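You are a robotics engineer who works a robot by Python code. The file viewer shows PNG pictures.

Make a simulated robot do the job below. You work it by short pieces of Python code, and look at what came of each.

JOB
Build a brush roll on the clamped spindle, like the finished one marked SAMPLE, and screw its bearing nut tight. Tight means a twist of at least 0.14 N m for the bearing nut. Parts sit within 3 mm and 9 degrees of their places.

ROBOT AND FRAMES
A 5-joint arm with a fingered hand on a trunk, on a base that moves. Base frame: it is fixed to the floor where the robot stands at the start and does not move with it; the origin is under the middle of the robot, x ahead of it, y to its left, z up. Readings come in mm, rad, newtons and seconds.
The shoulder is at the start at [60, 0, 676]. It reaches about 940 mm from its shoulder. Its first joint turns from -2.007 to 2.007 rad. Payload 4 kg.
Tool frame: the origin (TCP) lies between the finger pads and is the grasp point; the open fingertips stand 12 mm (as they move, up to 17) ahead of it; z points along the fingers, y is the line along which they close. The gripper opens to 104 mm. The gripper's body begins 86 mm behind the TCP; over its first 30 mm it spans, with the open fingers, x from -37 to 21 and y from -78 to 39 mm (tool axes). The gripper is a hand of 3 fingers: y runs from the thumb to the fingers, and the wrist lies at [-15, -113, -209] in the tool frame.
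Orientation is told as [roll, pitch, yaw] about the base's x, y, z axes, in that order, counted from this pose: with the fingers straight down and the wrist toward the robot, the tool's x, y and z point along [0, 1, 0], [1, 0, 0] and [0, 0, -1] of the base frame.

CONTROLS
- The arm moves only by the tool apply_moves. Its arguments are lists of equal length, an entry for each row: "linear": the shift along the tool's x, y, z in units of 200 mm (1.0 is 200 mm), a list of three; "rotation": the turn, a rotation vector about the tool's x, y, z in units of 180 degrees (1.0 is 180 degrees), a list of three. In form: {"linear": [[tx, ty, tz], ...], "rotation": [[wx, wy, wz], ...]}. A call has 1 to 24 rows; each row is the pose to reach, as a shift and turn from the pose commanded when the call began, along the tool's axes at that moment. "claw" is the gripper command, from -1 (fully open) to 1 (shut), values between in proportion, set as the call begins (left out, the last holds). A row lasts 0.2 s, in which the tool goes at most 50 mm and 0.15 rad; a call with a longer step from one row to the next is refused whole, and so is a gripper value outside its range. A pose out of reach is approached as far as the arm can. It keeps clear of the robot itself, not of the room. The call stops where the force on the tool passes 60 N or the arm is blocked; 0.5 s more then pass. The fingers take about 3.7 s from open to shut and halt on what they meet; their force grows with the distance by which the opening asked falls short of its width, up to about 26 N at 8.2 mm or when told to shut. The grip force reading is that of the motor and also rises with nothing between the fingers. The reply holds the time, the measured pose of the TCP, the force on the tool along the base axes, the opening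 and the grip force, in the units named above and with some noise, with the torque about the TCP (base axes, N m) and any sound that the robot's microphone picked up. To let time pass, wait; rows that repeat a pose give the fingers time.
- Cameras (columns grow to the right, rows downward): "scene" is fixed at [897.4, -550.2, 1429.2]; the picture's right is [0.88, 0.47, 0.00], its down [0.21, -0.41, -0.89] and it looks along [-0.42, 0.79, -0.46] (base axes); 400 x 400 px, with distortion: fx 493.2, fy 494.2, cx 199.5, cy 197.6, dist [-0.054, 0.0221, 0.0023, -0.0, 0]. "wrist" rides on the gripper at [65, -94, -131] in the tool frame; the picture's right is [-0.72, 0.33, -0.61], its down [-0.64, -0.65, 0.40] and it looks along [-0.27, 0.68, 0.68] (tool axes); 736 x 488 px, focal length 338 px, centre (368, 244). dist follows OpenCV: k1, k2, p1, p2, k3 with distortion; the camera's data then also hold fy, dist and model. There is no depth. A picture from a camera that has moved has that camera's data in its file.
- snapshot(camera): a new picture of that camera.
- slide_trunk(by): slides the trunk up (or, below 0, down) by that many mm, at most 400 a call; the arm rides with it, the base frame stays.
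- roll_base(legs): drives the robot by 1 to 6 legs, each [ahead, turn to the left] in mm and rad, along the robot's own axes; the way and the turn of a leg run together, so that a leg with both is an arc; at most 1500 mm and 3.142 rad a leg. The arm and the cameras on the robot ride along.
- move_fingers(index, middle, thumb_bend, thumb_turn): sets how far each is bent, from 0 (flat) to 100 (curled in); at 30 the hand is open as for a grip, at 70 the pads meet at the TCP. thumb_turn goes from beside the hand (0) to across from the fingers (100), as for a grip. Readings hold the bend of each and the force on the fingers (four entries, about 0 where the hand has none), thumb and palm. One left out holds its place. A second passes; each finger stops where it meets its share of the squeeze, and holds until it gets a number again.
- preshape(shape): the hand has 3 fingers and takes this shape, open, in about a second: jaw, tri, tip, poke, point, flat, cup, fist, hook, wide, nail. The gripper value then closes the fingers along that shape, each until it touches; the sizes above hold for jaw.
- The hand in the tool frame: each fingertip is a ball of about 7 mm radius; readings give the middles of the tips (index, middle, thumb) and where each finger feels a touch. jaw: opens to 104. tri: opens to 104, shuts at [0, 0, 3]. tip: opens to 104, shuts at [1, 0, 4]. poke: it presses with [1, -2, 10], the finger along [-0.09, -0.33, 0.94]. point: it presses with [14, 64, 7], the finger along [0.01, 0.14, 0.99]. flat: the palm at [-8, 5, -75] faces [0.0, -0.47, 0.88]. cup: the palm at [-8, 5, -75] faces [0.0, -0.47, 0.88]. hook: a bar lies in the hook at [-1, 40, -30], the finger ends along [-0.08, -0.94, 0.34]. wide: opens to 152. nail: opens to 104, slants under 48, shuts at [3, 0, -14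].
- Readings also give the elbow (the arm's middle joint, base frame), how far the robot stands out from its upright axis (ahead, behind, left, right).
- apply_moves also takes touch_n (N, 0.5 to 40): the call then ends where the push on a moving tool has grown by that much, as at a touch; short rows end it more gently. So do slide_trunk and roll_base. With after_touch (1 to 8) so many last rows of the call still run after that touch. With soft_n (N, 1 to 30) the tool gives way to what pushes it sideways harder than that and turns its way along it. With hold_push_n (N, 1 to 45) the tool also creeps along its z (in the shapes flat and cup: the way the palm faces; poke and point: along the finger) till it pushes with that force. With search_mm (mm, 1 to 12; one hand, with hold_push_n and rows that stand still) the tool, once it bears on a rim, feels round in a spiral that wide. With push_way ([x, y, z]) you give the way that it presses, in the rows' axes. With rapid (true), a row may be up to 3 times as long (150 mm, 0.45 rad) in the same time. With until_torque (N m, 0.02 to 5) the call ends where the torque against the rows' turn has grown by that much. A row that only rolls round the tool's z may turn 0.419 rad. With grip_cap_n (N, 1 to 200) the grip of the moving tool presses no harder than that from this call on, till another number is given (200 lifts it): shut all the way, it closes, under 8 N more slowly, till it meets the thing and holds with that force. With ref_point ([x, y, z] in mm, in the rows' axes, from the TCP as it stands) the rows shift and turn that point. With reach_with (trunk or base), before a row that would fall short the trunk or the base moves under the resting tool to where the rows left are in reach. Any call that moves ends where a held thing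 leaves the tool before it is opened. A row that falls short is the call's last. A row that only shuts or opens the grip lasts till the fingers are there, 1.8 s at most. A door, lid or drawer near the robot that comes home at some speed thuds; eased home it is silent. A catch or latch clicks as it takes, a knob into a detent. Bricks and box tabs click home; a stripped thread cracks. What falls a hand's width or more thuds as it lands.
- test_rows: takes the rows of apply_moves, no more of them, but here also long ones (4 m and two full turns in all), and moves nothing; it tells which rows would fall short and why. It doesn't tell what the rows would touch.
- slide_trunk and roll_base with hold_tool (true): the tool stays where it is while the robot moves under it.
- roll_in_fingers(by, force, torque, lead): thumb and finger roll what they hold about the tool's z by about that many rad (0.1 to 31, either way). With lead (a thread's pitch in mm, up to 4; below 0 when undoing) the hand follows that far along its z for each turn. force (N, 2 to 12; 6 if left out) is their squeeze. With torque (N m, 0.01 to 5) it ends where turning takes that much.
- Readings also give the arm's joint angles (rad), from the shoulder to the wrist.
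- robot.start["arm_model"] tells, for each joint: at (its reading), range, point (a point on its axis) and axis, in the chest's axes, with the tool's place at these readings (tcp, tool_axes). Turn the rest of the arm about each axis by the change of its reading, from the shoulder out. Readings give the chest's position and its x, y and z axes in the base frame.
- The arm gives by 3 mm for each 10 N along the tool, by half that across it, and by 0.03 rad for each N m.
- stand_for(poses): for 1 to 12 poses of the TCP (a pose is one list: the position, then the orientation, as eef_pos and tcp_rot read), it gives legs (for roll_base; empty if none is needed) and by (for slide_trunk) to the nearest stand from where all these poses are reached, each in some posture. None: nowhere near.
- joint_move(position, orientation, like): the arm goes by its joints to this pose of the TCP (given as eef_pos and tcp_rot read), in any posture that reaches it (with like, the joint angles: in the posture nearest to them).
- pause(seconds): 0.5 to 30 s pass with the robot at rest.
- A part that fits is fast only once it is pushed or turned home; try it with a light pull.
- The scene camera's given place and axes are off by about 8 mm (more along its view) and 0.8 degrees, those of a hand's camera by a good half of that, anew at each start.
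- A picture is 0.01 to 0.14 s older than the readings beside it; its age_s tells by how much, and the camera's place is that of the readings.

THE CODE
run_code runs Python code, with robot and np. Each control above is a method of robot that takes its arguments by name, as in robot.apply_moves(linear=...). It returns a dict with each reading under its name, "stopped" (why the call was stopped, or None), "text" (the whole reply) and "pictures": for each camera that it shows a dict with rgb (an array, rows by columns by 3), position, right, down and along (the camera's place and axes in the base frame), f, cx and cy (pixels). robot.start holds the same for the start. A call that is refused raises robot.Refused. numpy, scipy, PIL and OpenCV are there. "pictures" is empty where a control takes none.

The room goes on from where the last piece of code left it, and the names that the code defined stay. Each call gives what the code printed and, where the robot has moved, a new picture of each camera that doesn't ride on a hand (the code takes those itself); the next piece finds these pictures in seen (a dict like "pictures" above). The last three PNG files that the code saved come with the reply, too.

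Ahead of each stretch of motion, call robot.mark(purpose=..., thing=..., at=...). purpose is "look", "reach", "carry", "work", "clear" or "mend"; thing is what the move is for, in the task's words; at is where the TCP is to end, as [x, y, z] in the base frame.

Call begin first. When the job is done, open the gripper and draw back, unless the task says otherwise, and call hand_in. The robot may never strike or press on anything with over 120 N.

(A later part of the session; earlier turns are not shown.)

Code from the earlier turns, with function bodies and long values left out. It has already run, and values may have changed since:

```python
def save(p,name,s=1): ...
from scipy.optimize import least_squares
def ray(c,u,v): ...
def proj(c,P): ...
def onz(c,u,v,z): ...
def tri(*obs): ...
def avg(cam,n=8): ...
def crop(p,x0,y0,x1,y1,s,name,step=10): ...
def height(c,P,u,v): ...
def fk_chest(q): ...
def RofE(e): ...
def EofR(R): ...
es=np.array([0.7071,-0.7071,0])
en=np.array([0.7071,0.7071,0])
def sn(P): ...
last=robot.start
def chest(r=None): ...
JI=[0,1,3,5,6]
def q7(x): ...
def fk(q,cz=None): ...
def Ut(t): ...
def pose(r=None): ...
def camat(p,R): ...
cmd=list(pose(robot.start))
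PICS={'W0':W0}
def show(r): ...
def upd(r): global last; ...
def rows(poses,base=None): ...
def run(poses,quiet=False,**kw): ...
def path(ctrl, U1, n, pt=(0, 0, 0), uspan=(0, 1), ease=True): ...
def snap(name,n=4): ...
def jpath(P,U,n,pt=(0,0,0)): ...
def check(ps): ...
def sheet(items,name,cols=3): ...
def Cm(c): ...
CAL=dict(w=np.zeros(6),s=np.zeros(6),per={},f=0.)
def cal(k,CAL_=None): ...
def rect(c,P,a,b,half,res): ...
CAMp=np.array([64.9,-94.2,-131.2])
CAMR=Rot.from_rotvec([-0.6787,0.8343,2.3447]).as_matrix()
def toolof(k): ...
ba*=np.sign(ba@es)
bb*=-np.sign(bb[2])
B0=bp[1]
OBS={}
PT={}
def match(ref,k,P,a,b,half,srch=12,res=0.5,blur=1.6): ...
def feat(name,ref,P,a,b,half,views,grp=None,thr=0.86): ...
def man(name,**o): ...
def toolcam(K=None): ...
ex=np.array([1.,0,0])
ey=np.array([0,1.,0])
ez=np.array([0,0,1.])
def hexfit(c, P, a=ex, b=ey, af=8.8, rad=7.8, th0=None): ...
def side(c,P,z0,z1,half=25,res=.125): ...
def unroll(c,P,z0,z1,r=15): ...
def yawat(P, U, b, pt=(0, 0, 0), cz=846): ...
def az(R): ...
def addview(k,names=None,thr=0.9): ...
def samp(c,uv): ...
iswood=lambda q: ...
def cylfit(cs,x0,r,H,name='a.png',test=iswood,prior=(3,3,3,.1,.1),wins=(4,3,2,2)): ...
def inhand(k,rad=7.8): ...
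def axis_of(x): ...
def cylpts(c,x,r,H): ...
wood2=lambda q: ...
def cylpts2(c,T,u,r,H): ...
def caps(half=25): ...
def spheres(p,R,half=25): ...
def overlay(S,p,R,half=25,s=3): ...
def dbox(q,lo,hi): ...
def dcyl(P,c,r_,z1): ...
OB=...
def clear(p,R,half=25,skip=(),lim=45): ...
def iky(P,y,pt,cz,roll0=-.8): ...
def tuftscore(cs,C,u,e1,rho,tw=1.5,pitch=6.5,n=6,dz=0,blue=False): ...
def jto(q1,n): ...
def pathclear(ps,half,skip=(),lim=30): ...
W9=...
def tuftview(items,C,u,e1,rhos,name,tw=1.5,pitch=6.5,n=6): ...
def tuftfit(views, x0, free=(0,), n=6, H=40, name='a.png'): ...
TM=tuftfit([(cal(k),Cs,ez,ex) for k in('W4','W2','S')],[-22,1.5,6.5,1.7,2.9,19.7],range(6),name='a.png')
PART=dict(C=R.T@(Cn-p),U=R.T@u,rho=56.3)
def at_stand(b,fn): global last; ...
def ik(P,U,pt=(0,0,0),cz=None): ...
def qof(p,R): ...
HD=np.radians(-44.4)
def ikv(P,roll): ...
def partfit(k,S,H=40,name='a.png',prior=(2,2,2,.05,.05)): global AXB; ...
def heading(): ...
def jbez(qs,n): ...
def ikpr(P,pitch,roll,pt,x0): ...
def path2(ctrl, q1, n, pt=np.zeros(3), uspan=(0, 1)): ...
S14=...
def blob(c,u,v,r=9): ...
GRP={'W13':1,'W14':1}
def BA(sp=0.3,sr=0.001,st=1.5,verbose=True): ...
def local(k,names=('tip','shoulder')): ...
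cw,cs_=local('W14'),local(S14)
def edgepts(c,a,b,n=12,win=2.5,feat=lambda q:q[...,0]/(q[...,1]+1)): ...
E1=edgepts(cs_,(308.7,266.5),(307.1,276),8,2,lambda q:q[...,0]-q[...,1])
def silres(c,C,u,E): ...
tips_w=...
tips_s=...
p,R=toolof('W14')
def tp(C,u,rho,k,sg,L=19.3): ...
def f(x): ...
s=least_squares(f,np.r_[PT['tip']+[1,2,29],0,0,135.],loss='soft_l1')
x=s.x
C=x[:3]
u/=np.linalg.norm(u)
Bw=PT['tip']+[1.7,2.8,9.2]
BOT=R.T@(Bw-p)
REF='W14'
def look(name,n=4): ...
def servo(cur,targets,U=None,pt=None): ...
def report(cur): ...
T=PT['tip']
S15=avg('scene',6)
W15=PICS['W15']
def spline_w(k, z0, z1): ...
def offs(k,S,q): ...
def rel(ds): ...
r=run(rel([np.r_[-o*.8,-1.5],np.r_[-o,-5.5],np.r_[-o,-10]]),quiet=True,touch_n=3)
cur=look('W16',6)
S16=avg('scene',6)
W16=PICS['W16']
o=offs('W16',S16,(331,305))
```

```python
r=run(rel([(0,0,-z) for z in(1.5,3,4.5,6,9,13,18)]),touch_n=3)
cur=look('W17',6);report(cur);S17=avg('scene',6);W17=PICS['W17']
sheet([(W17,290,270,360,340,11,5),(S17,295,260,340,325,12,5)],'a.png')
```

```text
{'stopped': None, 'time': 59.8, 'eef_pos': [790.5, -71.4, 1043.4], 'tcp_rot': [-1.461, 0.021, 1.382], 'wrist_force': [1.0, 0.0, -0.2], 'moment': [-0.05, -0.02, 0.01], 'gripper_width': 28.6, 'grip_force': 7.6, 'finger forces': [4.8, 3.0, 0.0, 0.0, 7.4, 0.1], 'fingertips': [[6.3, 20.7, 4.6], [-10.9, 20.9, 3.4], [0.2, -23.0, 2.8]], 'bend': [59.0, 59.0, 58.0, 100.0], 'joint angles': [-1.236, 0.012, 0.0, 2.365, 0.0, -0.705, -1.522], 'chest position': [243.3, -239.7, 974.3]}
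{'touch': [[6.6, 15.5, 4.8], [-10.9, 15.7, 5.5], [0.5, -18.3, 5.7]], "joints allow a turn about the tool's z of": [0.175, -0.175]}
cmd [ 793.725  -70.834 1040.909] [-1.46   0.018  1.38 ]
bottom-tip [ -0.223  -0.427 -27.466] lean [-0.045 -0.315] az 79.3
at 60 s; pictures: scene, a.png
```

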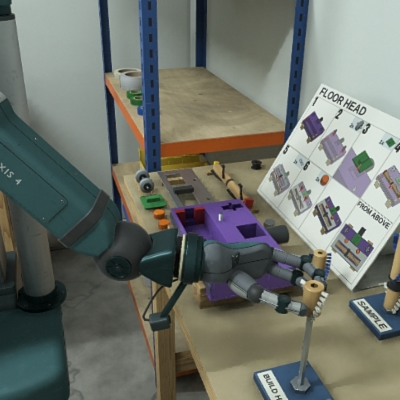

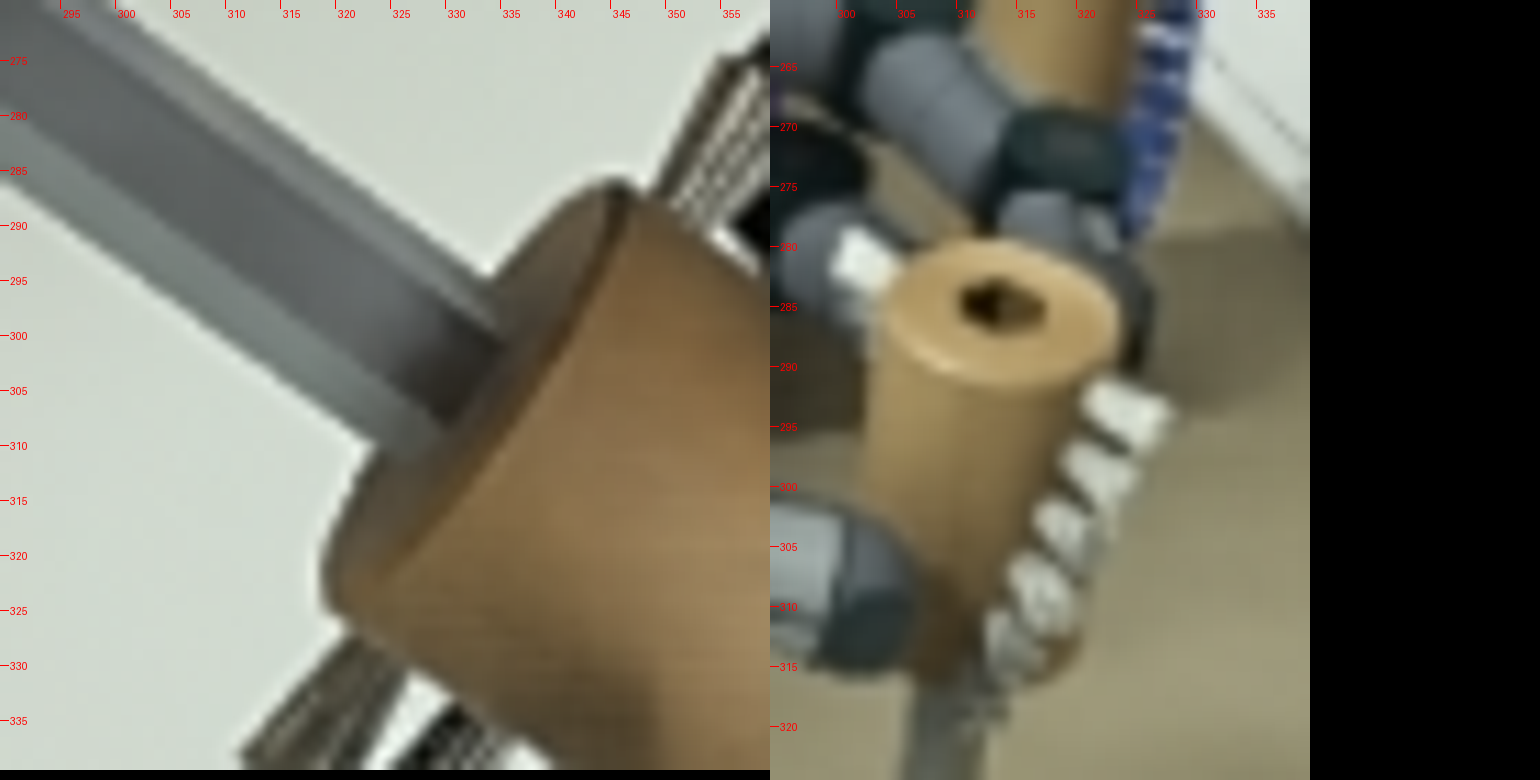

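```python
D=(cur[0]+cur[1]@BOT)[2]-PT['spb'][2]+1.0
ps=rel([(0,0,-z) for z in list(np.linspace(0,D-6,11)[1:])+[D-3,D]]);pathclear(ps,17,lim=60)
p_,R_=ps[-1];print([(n,round(OB['table'](P)-r_)) for n,P,r_ in spheres(p_,R_) if n in('cam','stalk','cuff','brk')])
if check(ps):
    r=run(ps,touch_n=6)
    cur=look('W18',6);report(cur);S18=avg('scene',6);W18=PICS['W18']
    sheet([(W18,250,230,420,400,5,10),(S18,260,320,340,400,10,10)],'a.png')
```

```text
[(11.0, 'spindle:ttip', 1), (21.0, 'table:idx', 12), (6.0, 'plate:idx', 12)]
[('brk', 56), ('brk', 45), ('cuff', 41), ('cuff', 36), ('cuff', 33), ('cam', 40), ('stalk', 53), ('stalk', 50), ('stalk', 46), ('stalk', 43), ('stalk', 41), ('stalk', 40), ('stalk', 40), ('stalk', 41), ('stalk', 44)]
11.7 0.0 every row is in reach
fingertips at the last pose, as now bent (base frame): [[799.0, -51.0, 912.0], [801.0, -51.0, 929.0], [791.0, -94.0, 919.0]]
{'stopped': None, 'time': 65.2, 'eef_pos': [792.7, -70.8, 921.0], 'tcp_rot': [-1.46, 0.02, 1.38], 'wrist_force': [-1.7, 0.1, -0.4], 'moment': [0.01, 0.01, -0.02], 'gripper_width': 27.9, 'grip_force': 8.2, 'finger forces': [5.1, 2.5, 0.1, 0.0, 7.5, 0.0], 'fingertips': [[6.1, 19.8, 3.4], [-12.8, 21.0, 4.0], [-0.2, -24.5, 3.5]], 'bend': [60.0, 59.0, 58.0, 100.0], 'joint angles': [-1.236, 0.36, 0.0, 2.423, 0.0, -1.11, -1.522], 'chest position': [243.2, -239.6, 974.3]}
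{'touch': [[6.3, 15.2, 5.0], [-12.5, 15.3, 5.1], [0.6, -18.7, 4.9]], "joints allow a turn about the tool's z of": [0.175, -0.175]}
cmd [793.726 -70.834 917.46 ] [-1.46   0.018  1.38 ]
bottom-tip [   1.117   -1.564 -150.798] lean [-0.023 -0.252] az 79.3
at 65 s; pictures: scene, a.png
```

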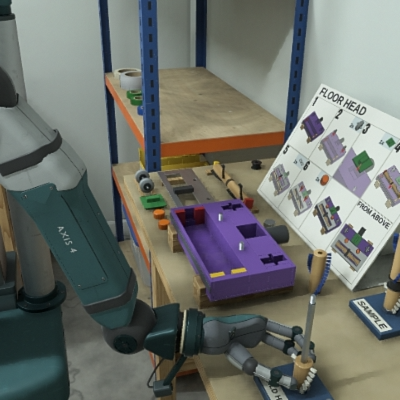

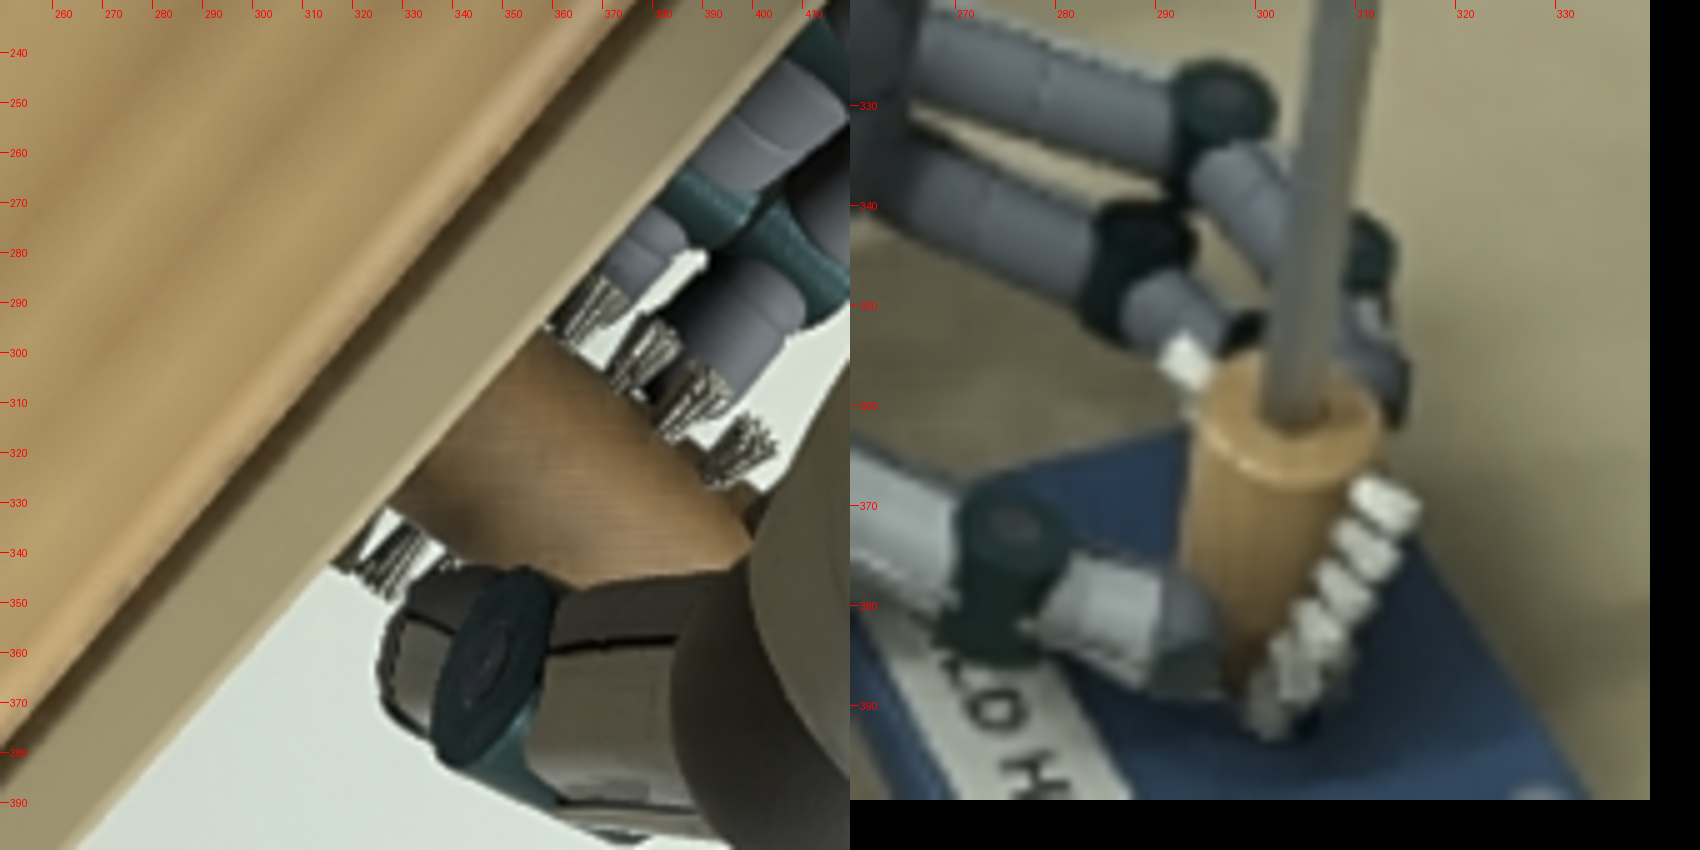

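```python
print('seated top would be at',proj(cs_,PT['spb']+[0,0,40]))
TR=330*es+565*en+[0,0,1040]
q1=ik(TR,Ut(12))[2];p_,R_=cmd
ps=path2([p_-35*R_[:,2]+[0,0,70],p_-90*R_[:,2]+[0,0,125],TR],q1,22,uspan=(.1,1));pathclear(ps,32,lim=45);print(check(ps))
for d in(-30,0,30,60):
    for t in(0,12):
        p2,R2,q2,e=at_stand((d*np.cos(HD),d*np.sin(HD),HD),lambda:ik(PT['pul']-[0,0,8],Ut(t),(-2,-2,4)));print(d,t,round(az(R2),1),q2[JI],round(e,1),clear(p2,R2,27,lim=80))
```

```text
seated top would be at [303.259 361.311]
joints min [-1.644 -0.208  1.694 -1.102 -1.518] max [-1.237  0.35   2.464  0.616  0.34 ]
[(26.0, 'table:idx', 1), (11.0, 'plate:idx', 1), (26.0, 'spindle:ttip', 1)]
23.4 0.131 every row is in reach
fingertips at the last pose, as now bent (base frame): [[643.0, 183.0, 1038.0], [654.0, 169.0, 1035.0], [611.0, 153.0, 1038.0]]
True
-30 0 55.4 [-1.742  0.987  0.763  0.745 -0.   ] 0.0 ['table:itip 2', 'shelf:idx 39']
-30 12 39.0 [-1.725  0.933  0.885  0.65   0.339] 0.0 ['table:mtip -0', 'shelf:ttip 56']
0 0 57.6 [-1.78   1.024  0.695  0.777 -0.   ] 0.0 ['table:itip 2', 'shelf:idx 37']
0 12 41.2 [-1.764  0.963  0.83   0.675  0.339] 0.0 ['table:mtip -0', 'shelf:itip 55']
30 0 59.7 [-1.817  1.075  0.6    0.821 -0.   ] 0.0 ['table:itip 2', 'shelf:idx 36']
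30 12 43.4 [-1.801  1.002  0.758  0.708  0.339] 0.0 ['table:mtip -0', 'shelf:itip 54']
60 0 61.8 [-1.854  1.155  0.447  0.894 -0.   ] 0.0 ['table:itip 2', 'shelf:idx 34']
60 12 45.5 [-1.838  1.053  0.662  0.753  0.339] 0.0 ['table:mtip -0', 'shelf:itip 53']
at 65 s; pictures: scene
```

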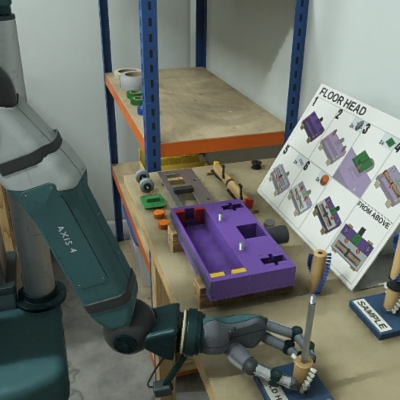

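```python
robot.mark(purpose='clear',thing='short roll piece with white bristles',at=TR.round().tolist())
r=run([tuple(cmd)],claw=-0.08,quiet=True);print(r['gripper_width'],r['finger forces'])
assert r['gripper_width']>48
r=run(ps,quiet=True);print(r['stopped'],r['eef_pos'],r['wrist_force'])
W19=snap('W19',4);S19=avg('scene',6)
if not r['stopped']:
    robot.mark(purpose='reach',thing='black pulley',at=[450,622,894])
    r=upd(robot.roll_base(legs=[[-335,0]]));show(r)
    W20=snap('W20',8);cmd[:]=toolof('W20');save(W20,'b.png',2)
crop(S19,260,290,350,400,8,'a.png')
```

```text
55.9 [0.1, 0.1, 0.0, 0.1, 0.1, 0.0]
None [630.5, 165.3, 1040.5] [0.7, 1.0, 1.0]
{'stopped': None, 'time': 73.8, 'eef_pos': [396.0, 400.0, 1041.8], 'tcp_rot': [0.203, 0.0, 0.598], 'wrist_force': [-0.3, -0.3, -0.3], 'moment': [-0.01, 0.01, -0.03], 'gripper_width': 55.9, 'grip_force': 0.1, 'finger forces': [0.0, 0.0, 0.0, 0.0, 0.0, 0.1], 'fingertips': [[6.5, 34.1, 3.3], [-12.5, 35.0, 4.7], [0.1, -35.5, 3.1]], 'bend': [49.0, 48.0, 48.0, 100.0], 'joint angles': [-1.644, 0.154, 0.0, 1.695, 0.0, 0.623, 0.333], 'chest position': [5.1, -3.2, 974.2]}
at 74 s; pictures: scene, b.png, a.png
```

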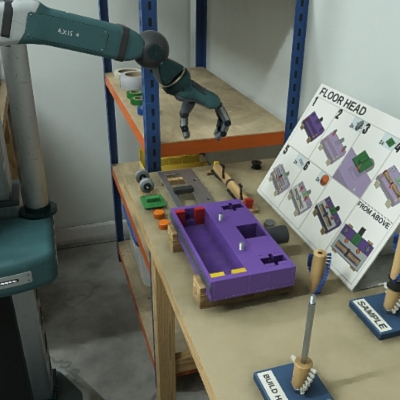

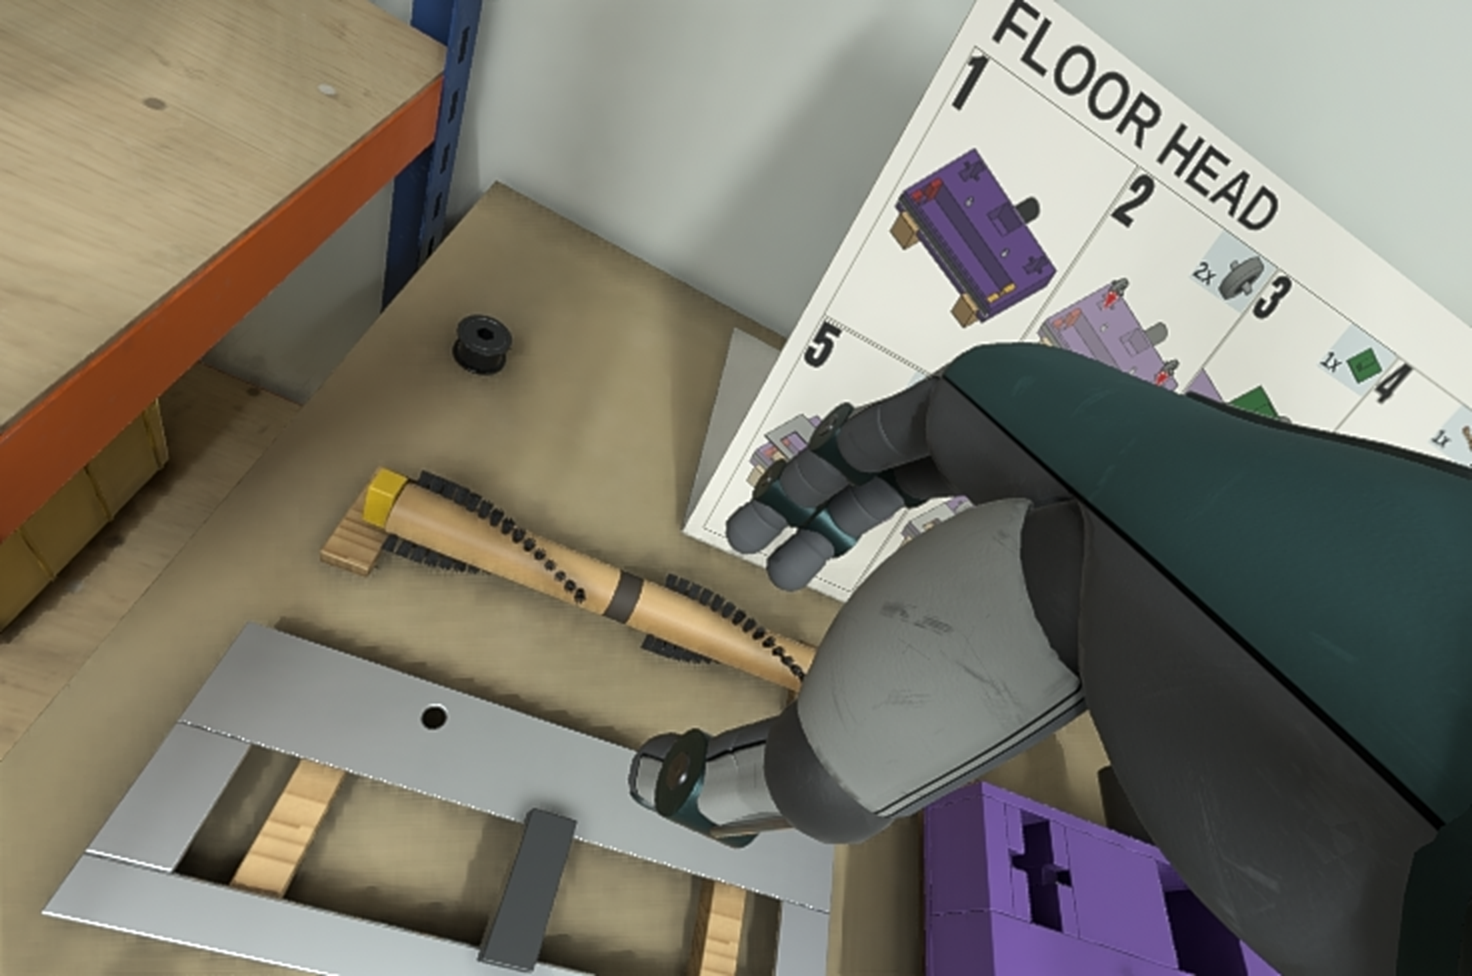

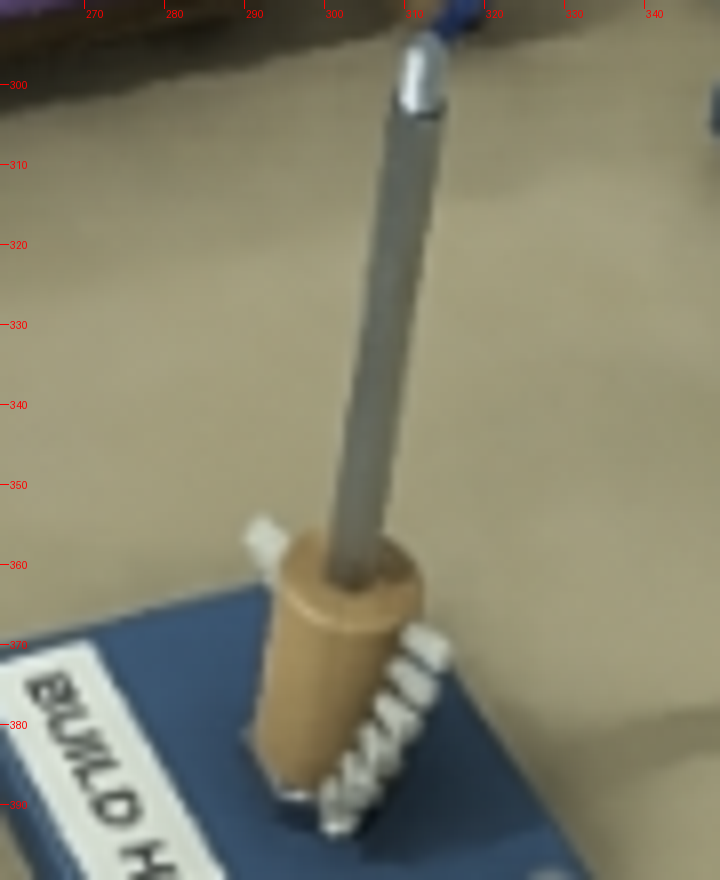

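```python
W20=snap('W20',20);GRP['W20']=2;GRP['W19']=1
addview('W20');addview('W19')
for i,(x_,y_,h_) in enumerate([(135,215,30),(320,147,16),(150,102,13),(270,102,13)]):
    feat(f'c{i}','W20',B0+(x_-329)*.7*ba+(y_-329)*.7*bb,ba,bb,h_,['S','W0','W19'],'board',.9)
h=hexfit(cal('W20'),onz(cal('W20'),242.7,166.3,898));print(h)
man('pul',W20=proj(cal('W20'),h[0]));BA()
print(hexfit(cal('W20'),PT['pul']))
G_=dict(W20);G_['rgb']=np.clip(W20['rgb']*2.5,0,255);G2=dict(W9);G2['rgb']=np.clip(W9['rgb']*1.8,0,255)
sheet([(G_,218,148,268,198,14,5),(G2,405,40,475,110,10,5)],'a.png');save(W19,'b.png',2)
```

```text
W20 [('b0', 1.0), ('f0', 0.96)]
W19 [('b1', 1.0), ('b2', 0.99), ('b3', 0.98), ('b4', 0.99), ('b5', 0.99), ('b11', 0.98), ('b12', 0.91), ('f0', 0.96), ('f1', 0.92)]
c0 [('S', 0.98), ('W0', 0), ('W19', 0)]
c1 [('S', 0.98), ('W0', 0.99), ('W19', 0)]
c2 [('S', 0.88), ('W0', 0), ('W19', 0)]
c3 [('S', 0.91), ('W0', 0.35), ('W19', 0)]
(array([448.883, 622.772, 898.   ]), np.float64(11.1), np.float64(8.18), 2.1)
pul [448.547 621.487 898.278] [0.2, 0.7, 0.8]
cost 27.9 352 178 w [-2.22  -5.769 -0.663 -0.006 -0.003 -0.005] s [-3.876  6.251 -7.453  0.005 -0.    -0.009] f 0.14 odo {1: array([0.44 , 0.7  , 0.001]), 2: array([ 0.093, -1.822,  0.001])}
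W0 7 0.14 [] [-0.007  0.037 -0.143 -0.     0.001  0.   ]
W1 24 0.15 [] [-0.12  -0.459  0.093 -0.001 -0.001 -0.001]
W13 7 0.24 [] [-0.082  0.149  0.073 -0.001  0.001  0.002]
W14 6 0.36 [] [ 0.516  0.826 -0.122 -0.001 -0.     0.001]
W19 9 0.09 [] [ 0.584  0.397  0.062  0.    -0.001  0.001]
W2 14 0.18 [] [-0.086  0.136 -0.155 -0.     0.001 -0.   ]
W20 6 0.07 [] [-0.296 -2.258  0.101  0.    -0.001  0.001]
W3 10 0.13 [] [-0.054  0.184 -0.144  0.001  0.001  0.001]
W4 7 0.16 [] [ 0.15   0.085 -0.009  0.001 -0.     0.   ]
W8 6 0.19 [] [ 0.146  0.005  0.356  0.    -0.001 -0.   ]
W9 3 0.05 [] [-0.026 -0.059 -0.072 -0.     0.    -0.   ]
S 27 0.17 [] None
{'tip': [797.4, -72.6, 1051.6], 'shoulder': [797.4, -72.6, 1039.7], 'spb': [797.4, -72.6, 901.6], 'long': [749.9, 163.7, 961.4], 'nut': [601.8, 321.4, 901.6], 'pul': [448.6, 620.8, 898.0], 'samtop': [880.0, 154.1, 1062.8]}
(array([448.707, 620.923, 898.041]), np.float64(11.2), np.float64(8.18), 2.0)
at 74 s; pictures: a.png, b.png
```

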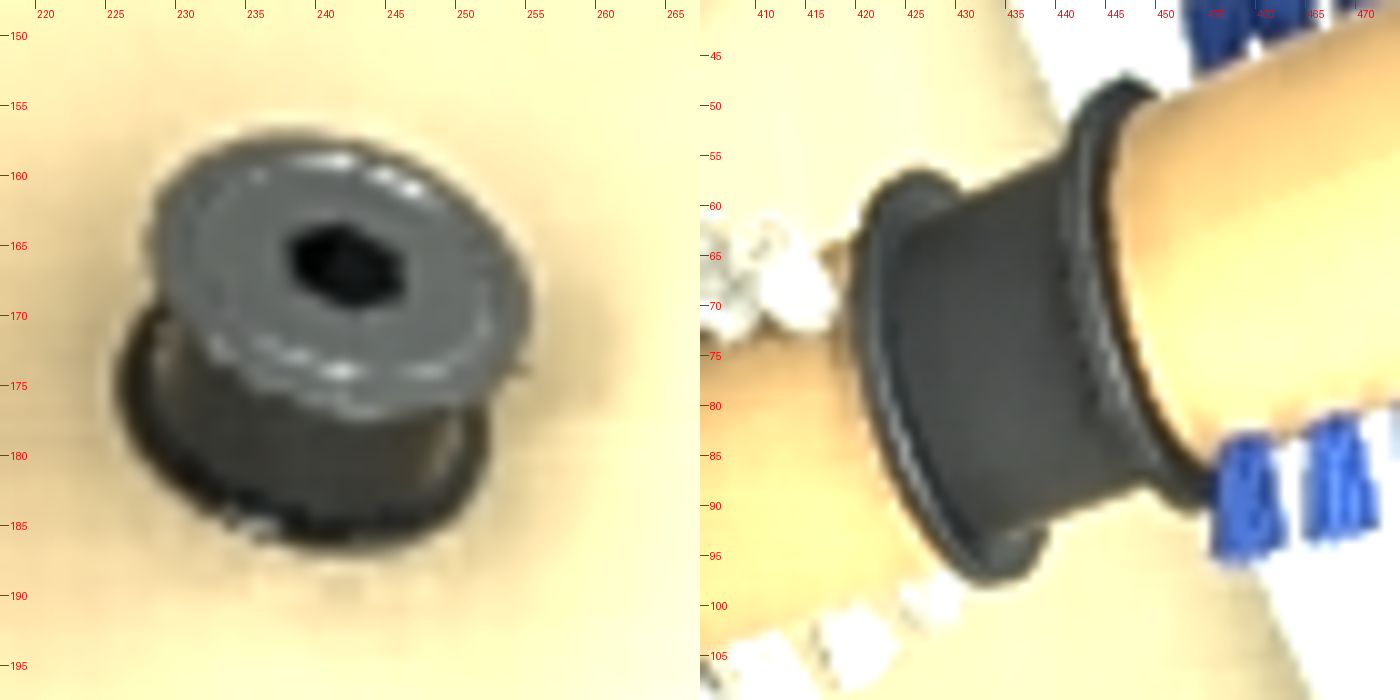

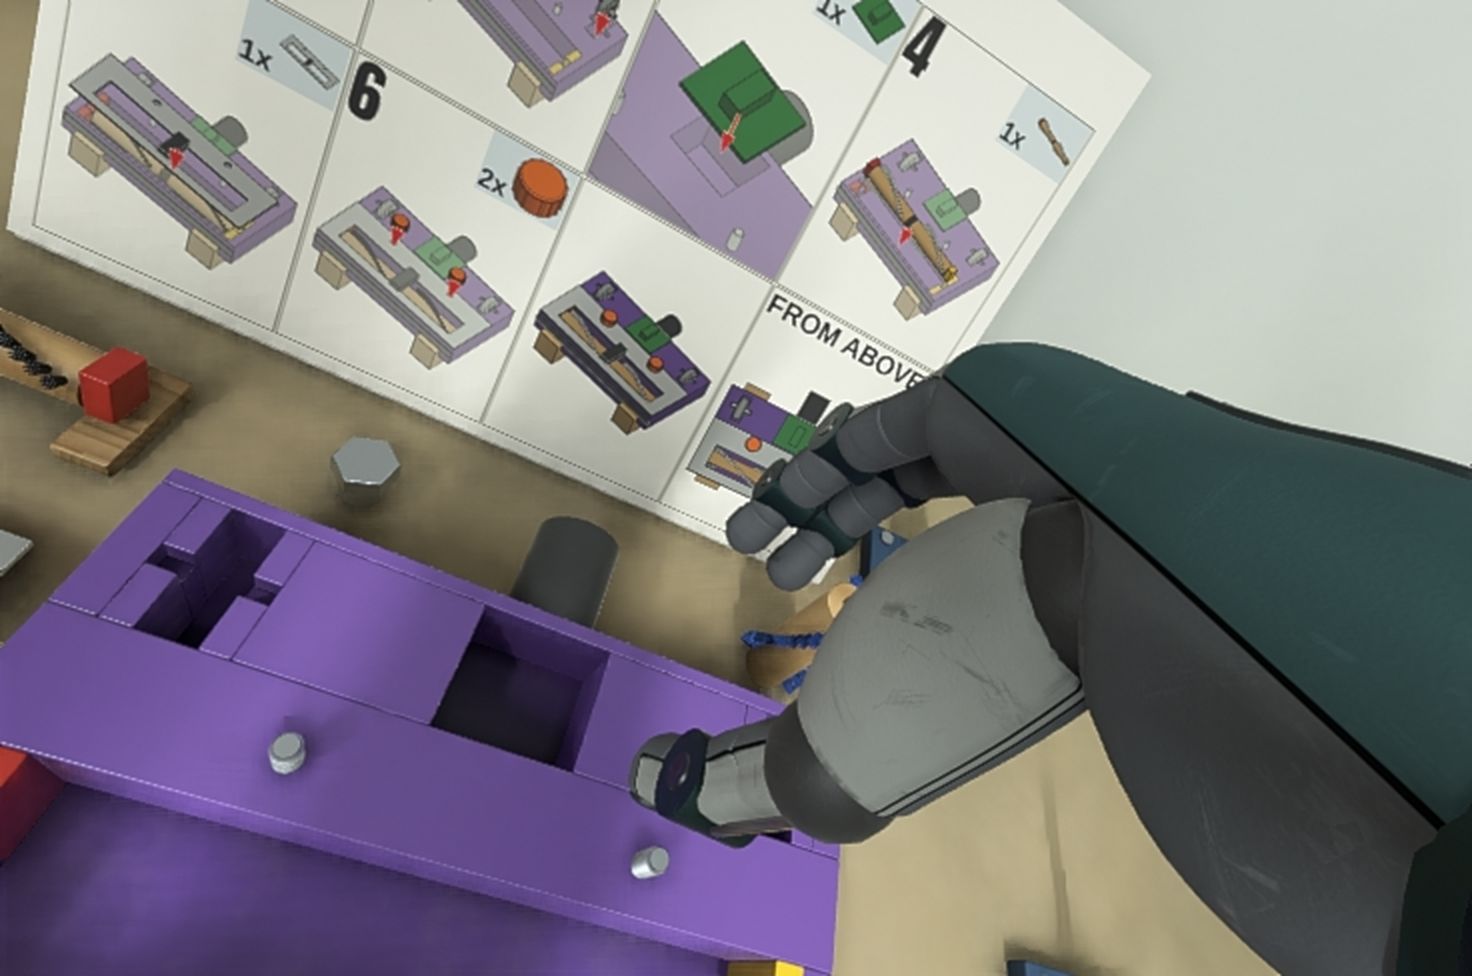

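```python
REF='W20';cur=toolof('W20');cmd[:]=pose(last);cmd[0]=PICS['W20']['position']-(Cm(PICS['W20'])@CAMR.T)@CAMp
def w2r(P,k=None):
    k=k or REF;y=CAL['per'][k];c=PICS[k]['position'];return np.array(P,float)-y[:3]-np.cross(y[3:],np.array(P)-c)
JP=np.array([-2.5,-1,3.7]);G=w2r(PT['pul']-[0,0,7.7])
q1=ik(G+[0,0,27],Ut(0),JP)[2]
ps=path2([G+[0,-25,110],G+[0,0,27]],q1,11,JP);pathclear(ps,27,lim=70)
if check(ps):
    r=run(ps,claw=0.1);cur=look('W21',12);W21=PICS['W21'];S21=avg('scene',6)
    h=hexfit(cal('W21'),PT['pul']);print(h,cur[0]+cur[1]@JP,az(cur[1]))
    G_=dict(W21);G_['rgb']=np.clip(W21['rgb']*1.5,0,255)
    sheet([(G_,290,250,440,420,5,10),(S21,215,110,295,190,9,10)],'a.png')
```

```text
joints min [-1.797  0.186  0.598  0.625  0.001] max [-1.653  1.035  1.659  0.867  0.317]
[(48.0, 'post:cam', 6), (35.0, 'shelf:idx', 11), (28.0, 'table:itip', 11)]
33.9 0.058 every row is in reach
fingertips at the last pose, as now bent (base frame): [[460.0, 657.0, 918.0], [476.0, 648.0, 918.0], [428.0, 594.0, 919.0]]
{'stopped': None, 'time': 76.4, 'eef_pos': [445.2, 624.3, 920.2], 'tcp_rot': [0.003, -0.002, 1.012], 'wrist_force': [0.3, 0.7, -1.0], 'moment': [0.0, 0.0, 0.0], 'gripper_width': 45.3, 'grip_force': 0.1, 'finger forces': [0.1, 0.0, 0.0, 0.0, 0.1, 0.0], 'fingertips': [[5.9, 29.7, 4.2], [-10.2, 30.6, 4.1], [0.0, -31.2, 3.7]], 'bend': [52.0, 52.0, 54.0, 100.0], 'joint angles': [-1.799, 1.023, 0.0, 0.623, 0.0, 0.846, 0.005], 'chest position': [5.4, -3.5, 974.2]}
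{"joints allow a turn about the tool's z of": [0.0, 0.0]}
cmd [447.303 625.137 920.838] [-0.    -0.     1.013]
(array([449.969, 620.37 , 898.041]), np.float64(10.1), np.float64(8.42), 2.7) [448.12  620.314 917.834] 57.9323318056406
at 76 s; pictures: scene, a.png
```

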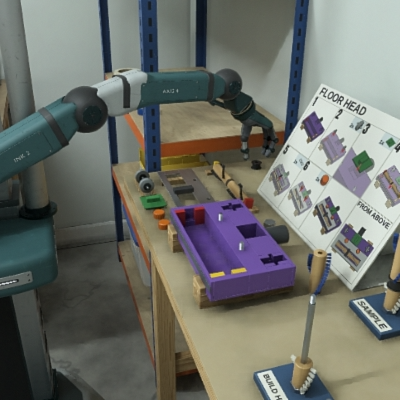

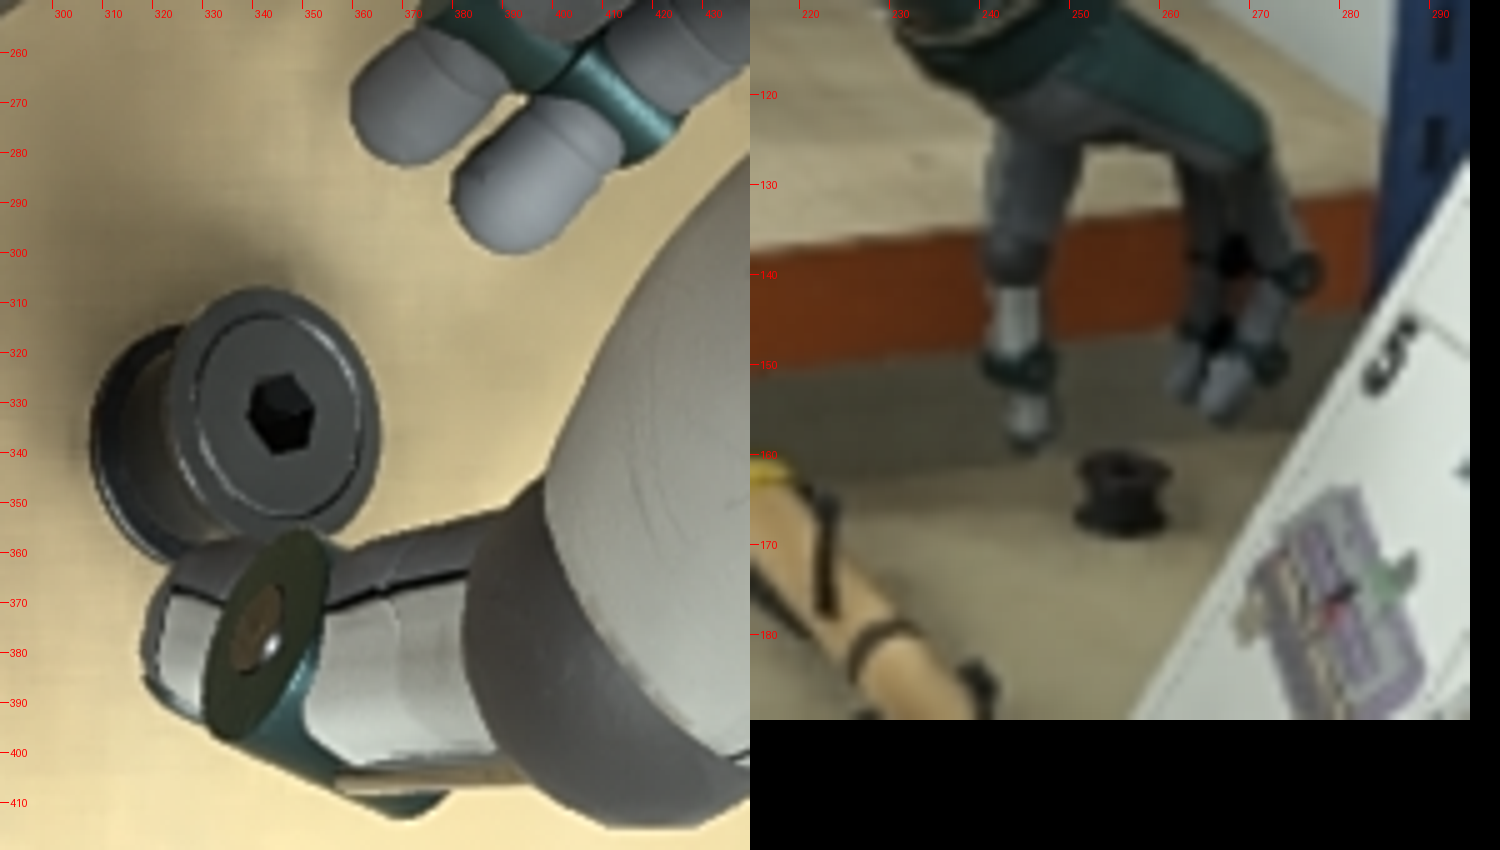

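```python
BOT=JP;d=np.r_[(h[0]-(cur[0]+cur[1]@JP))[:2]*.9,890.2-(cur[0]+cur[1]@JP)[2]]
r=run(rel([np.r_[d[:2]*a,d[2]*b] for a,b in((.7,.25),(1,.6),(1,.87),(1,1))]),quiet=True,touch_n=3);print(r['stopped'],r['wrist_force'],r['finger forces'],r['eef_pos'])
if not r['stopped'] and r['wrist_force'][2]<2:
    r=run([tuple(cmd)],claw=1,grip_cap_n=8)
cur=look('W22',10);W22=PICS['W22'];S22=avg('scene',6)
h=hexfit(cal('W22'),h[0]);print(h,cur[0]+cur[1]@JP,az(cur[1]),cur[1].T@(h[0]-cur[0]))
G_=dict(W22);G_['rgb']=np.clip(W22['rgb']*1.5,0,255)
sheet([(G_,310,260,430,380,7,10),(S22,215,120,295,200,9,10)],'a.png')
```

```text
None [0.0, 0.3, -1.0] [0.1, 0.0, 0.0, 0.0, 0.1, 0.0] [448.0, 625.8, 895.0]
{'stopped': None, 'time': 79.8, 'eef_pos': [448.0, 625.9, 895.2], 'tcp_rot': [0.002, -0.004, 1.012], 'wrist_force': [0.4, -0.3, -0.8], 'moment': [-0.01, 0.0, -0.01], 'gripper_width': 15.2, 'grip_force': 5.5, 'finger forces': [3.6, 3.2, 0.1, 0.0, 6.0, 0.1], 'fingertips': [[6.3, 14.3, 3.4], [-11.5, 16.3, 3.8], [0.4, -15.5, 2.9]], 'bend': [63.0, 63.0, 64.0, 100.0], 'joint angles': [-1.798, 1.033, 0.0, 0.675, 0.0, 0.784, 0.003], 'chest position': [5.4, -3.5, 974.2]}
{'mean force': [0.1, -0.06, 0.05], 'touch': [[2.0, 12.2, 1.8], [-9.4, 12.2, 2.6], [-1.0, -11.6, 1.4]], "joints allow a turn about the tool's z of": [0.0, 0.0]}
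cmd [448.968 625.188 893.204] [-0.    -0.     1.013]
(array([452.353, 623.887, 898.041]), np.float64(7.9), np.float64(8.23), 4.7) [449.423 621.756 891.583] 57.92509977606835 [-3.831  2.395 -2.744]
at 80 s; pictures: scene, a.png
```

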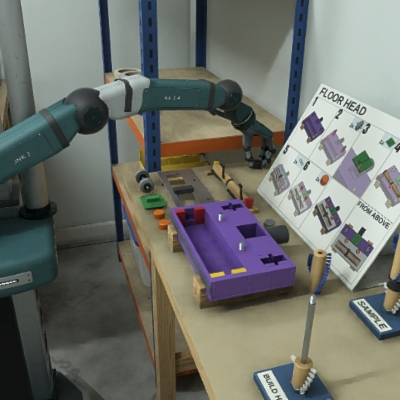

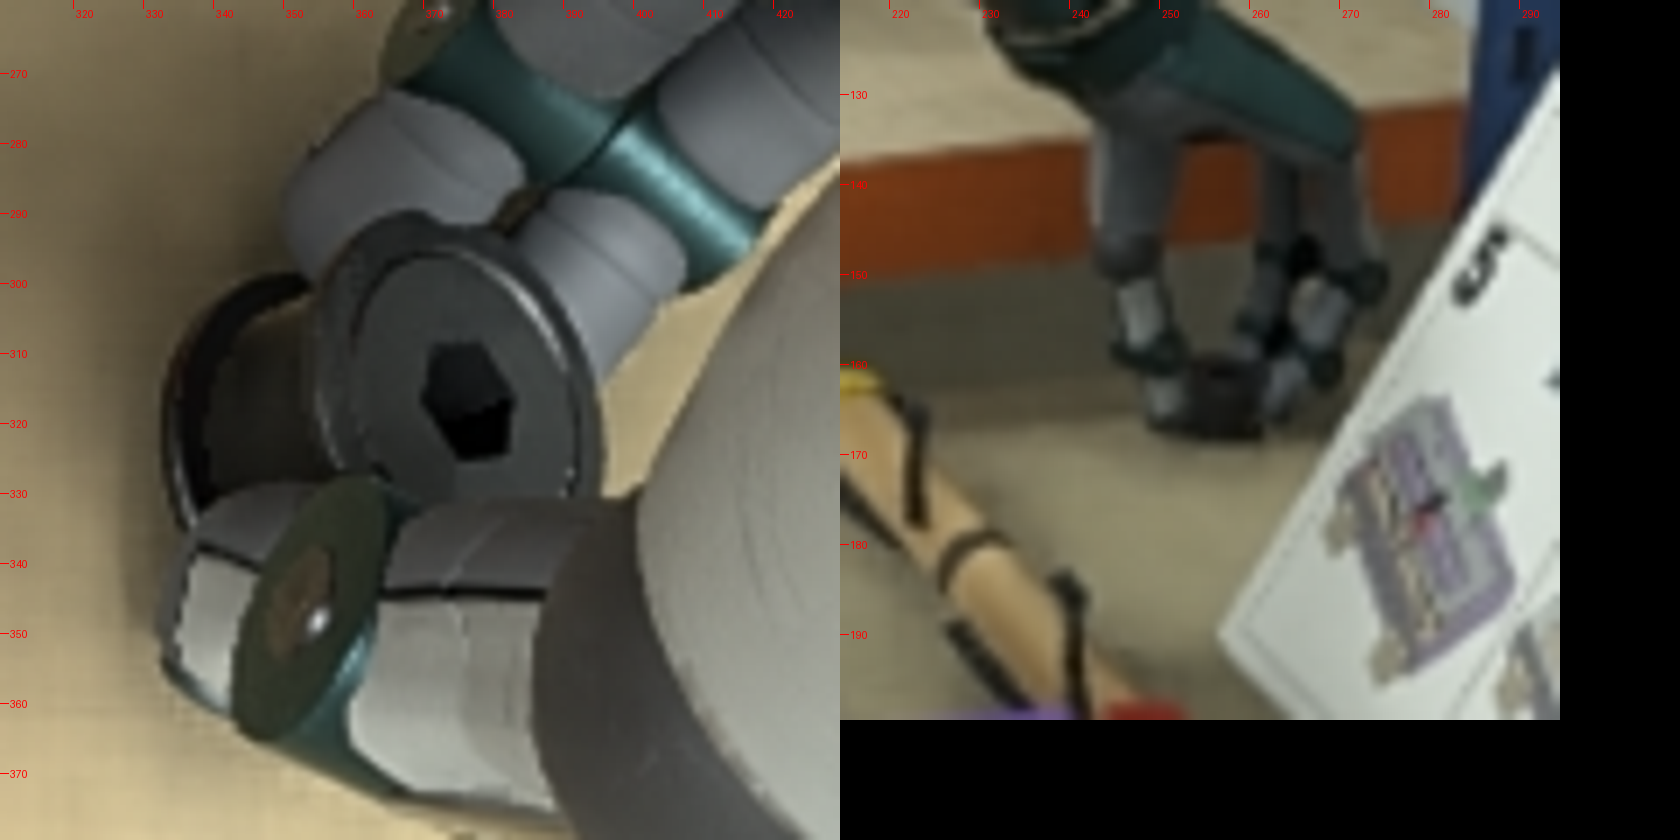

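```python
def arcpts(c,ctr,poly,n=14,win=2.5):
    poly=np.array(poly,float);L=np.r_[0,np.cumsum(np.linalg.norm(np.diff(poly,axis=0),axis=1))];from scipy.interpolate import CubicSpline
    sp=CubicSpline(L,poly);s=np.arange(-win,win+.01,.05);out=[]
    for l in np.linspace(0,L[-1],n):
        P=sp(l);t=sp(l,1);t/=np.linalg.norm(t);nn=np.array([t[1],-t[0]]);g=samp(c,P+s[:,None]*nn)[:,0];d=np.abs(g[20:]-g[:-20]);w_=np.clip(d-.5*d.max(),0,None);out.append(P+nn*(w_*s[10:-10]).sum()/w_.sum())
    return np.array(out)
def circres(c,E,C,u,r_):
    o=[]
    for e in E:
        p0,d=ray(c,*e);X=p0+d*((C-p0)@u)/(d@u);v=X-C;o.append(np.sign(np.linalg.norm(v)-r_)*np.linalg.norm(proj(c,C+v/np.linalg.norm(v)*r_)-e))
    return np.array(o)
c21,c22=cal('W21'),cal('W22')
T21=arcpts(c21,None,[(330,311.5),(340,307),(352,310),(361,319),(365.5,333),(364.5,346),(360,353)]);B21=arcpts(c21,None,[(323,315),(313,321),(307.7,334),(310,349),(319,359.5)])
q21=proj(c21,hexfit(c21,PT['pul'])[0]);q22=proj(c22,h[0])
T22=arcpts(c22,None,[(381,294.7),(384,297),(390,303)],4)[:1].tolist()+arcpts(c22,None,[(394,313.5),(395.6,321),(395.6,329)],6).tolist()+arcpts(c22,None,[(356,299.5),(359,294),(363,290.8),(368,289.6)],6).tolist();B22=arcpts(c22,None,[(351,298.7),(342,301.5),(335,309),(332.5,320),(335,332)])
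def f(x):
    C=onz(c21,*q21,898.);return np.r_[circres(c21,T21,C-x[0]*ez,ez,x[1]),circres(c21,B21,C-x[2]*ez,ez,x[1])]
PM=least_squares(f,[1,14,15]);print(PM.x,PM.fun.std());PM=PM.x
def pulfit(c,q,T_,B_,C0):
    def f(x):
        u=np.r_[x[3:],1];u/=np.linalg.norm(u);C=x[:3];return np.r_[(proj(c,C)-q)*2,circres(c,T_,C-PM[0]*u,u,PM[1]),circres(c,B_,C-PM[2]*u,u,PM[1])]
    s=least_squares(f,np.r_[C0,0,0],loss='soft_l1',f_scale=.3);print(s.x[:3],np.degrees(s.x[3:]),s.fun.round(1));u=np.r_[s.x[3:],1];return s.x[:3],u/np.linalg.norm(u)
pulfit(c21,q21,T21,B21,PT['pul']);C,u=pulfit(c22,q22,T22,B22,PT['pul'])
print('tool',cur[1].T@(C-cur[0]),cur[1].T@u)
a=ex-(ex@u)*u;a/=np.linalg.norm(a);print(hexfit(c22,C,a,np.cross(u,a)))
for t in last['fingertips']:
    v=cur[0]+cur[1]@np.array(t)-C;print('tip below top',-v@u,'radius',np.linalg.norm(v-(v@u)*u))
```

```text
[ 0.426 14.423 17.681] 0.16987813979531163
[449.999 620.37  897.99 ] [-0.046 -0.059] [-0.   0.  -0.1  0.   0.2 -0.  -0.1 -0.1 -0.  -0.   0.1 -0.1 -0.1 -0.   0.1  0.2  0.3 -0.1 -0.2 -0.2 -0.1  0.1  0.1  0.1  0.4  0.2  0.2 -0.2 -0.4 -0.3]
[451.06  623.514 899.317] [3.086 0.135] [-0.6 -0.2 -0.   0.  -0.1 -0.1 -0.   0.  -0.2  0.   0.1  0.1  0.2 -0.   0.1  0.5  0.2 -0.2 -0.5 -0.7 -0.6  0.2  0.2  0.4  0.1  0.1  0.4 -0.7 -1.9]
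tool [-2.929  1.4   -4.023] [-0.041  0.036 -0.999]
(array([451.222, 623.549, 899.308]), np.float64(8.3), np.float64(8.37), 2.8)
tip below top 7.329521567106675 radius 15.905137850368877
tip below top 6.924743958526393 radius 17.570690760634605
tip below top 7.655253687931203 radius 16.91172018120268
at 80 s; pictures: none, as the robot has not moved
```

```python
p,R=cur;th=np.radians(8.6)
PART=dict(top=R.T@(C-p),U=R.T@u,c=R.T@(np.cos(th)*a+np.sin(th)*np.cross(u,a)),H=18.);BOT=PART['top']-18*PART['U']
def hexyaw(R): v=R@PART['c'];return np.degrees(np.arctan2(v[1],v[0]))%60
def stand(d,cz=None):
    c,A=chest();return (c[0]+d*A[0,0],c[1]+d*A[1,0],heading(),c[2] if cz is None else cz)
for d in(400,425,450,475):
    p2,R2,q2,e=at_stand(stand(d),lambda:ik(PT['tip'],PART['U'],BOT));print(d,round(hexyaw(R2),1),q2[JI],round(e,1))
TR=PT['tip']+[0,0,22]-470*chest()[1][:,0];B=cmd[0]+cmd[1]@BOT
q1=ik(TR,PART['U'],BOT)[2]
ps=path2([B+[-5,-25,110],TR],q1,15,BOT);pathclear(ps,12,lim=70)
if check(ps):
    robot.mark(purpose='carry',thing='black pulley',at=[797,-72,984])
    r=run(ps);cur=look('W23',10);W23=PICS['W23'];S23=avg('scene',6)
    G_=dict(W23);G_['rgb']=np.clip(W23['rgb']*1.5,0,255);m=proj(cs_,cur[0]).astype(int)
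    sheet([(G_,310,260,430,380,7,10),(S23,m[0]-30,m[1]-35,m[0]+30,m[1]+25,12,10)],'a.png')
```

```text
400 41.3 [-1.266  0.053  1.736  0.67  -0.065] 0.0
425 43.9 [-1.311  0.034  1.757  0.667 -0.065] 0.0
450 46.5 [-1.358  0.019  1.775  0.665 -0.065] 0.0
475 49.3 [-1.405  0.006  1.789  0.664 -0.065] 0.0
joints min [-1.794  0.003  0.677  0.696 -0.065] max [-1.396  1.019  1.731  0.801 -0.002]
[(11.0, 'table:itip', 1), (40.0, 'shelf:idx', 1), (59.0, 'post:cam', 5), (68.0, 'board:mid', 6)]
39.2 0.039 every row is in reach
fingertips at the last pose, as now bent (base frame): [[470.0, 273.0, 1085.0], [481.0, 261.0, 1085.0], [449.0, 249.0, 1085.0]]
{'stopped': None, 'time': 83.3, 'eef_pos': [462.1, 259.6, 1088.0], 'tcp_rot': [-0.042, -0.037, 0.669], 'wrist_force': [-0.1, 0.6, -0.2], 'moment': [-0.03, -0.03, 0.02], 'gripper_width': 15.3, 'grip_force': 5.9, 'finger forces': [2.9, 2.6, 0.0, 0.0, 6.1, 0.1], 'fingertips': [[6.3, 14.3, 3.4], [-12.4, 15.0, 3.9], [1.3, -15.9, 3.0]], 'bend': [64.0, 64.0, 64.0, 100.0], 'joint angles': [-1.396, 0.0, 0.0, 1.733, 0.0, 0.726, -0.07], 'chest position': [5.5, -3.5, 974.2]}
{'touch': [[4.2, 12.2, 1.4], [-10.0, 10.9, 3.5], [-0.8, -11.7, 1.7]], "joints allow a turn about the tool's z of": [0.0, 0.0]}
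cmd [ 461.665  260.458 1087.423] [-0.041 -0.036  0.664]
at 83 s; pictures: scene, a.png
```

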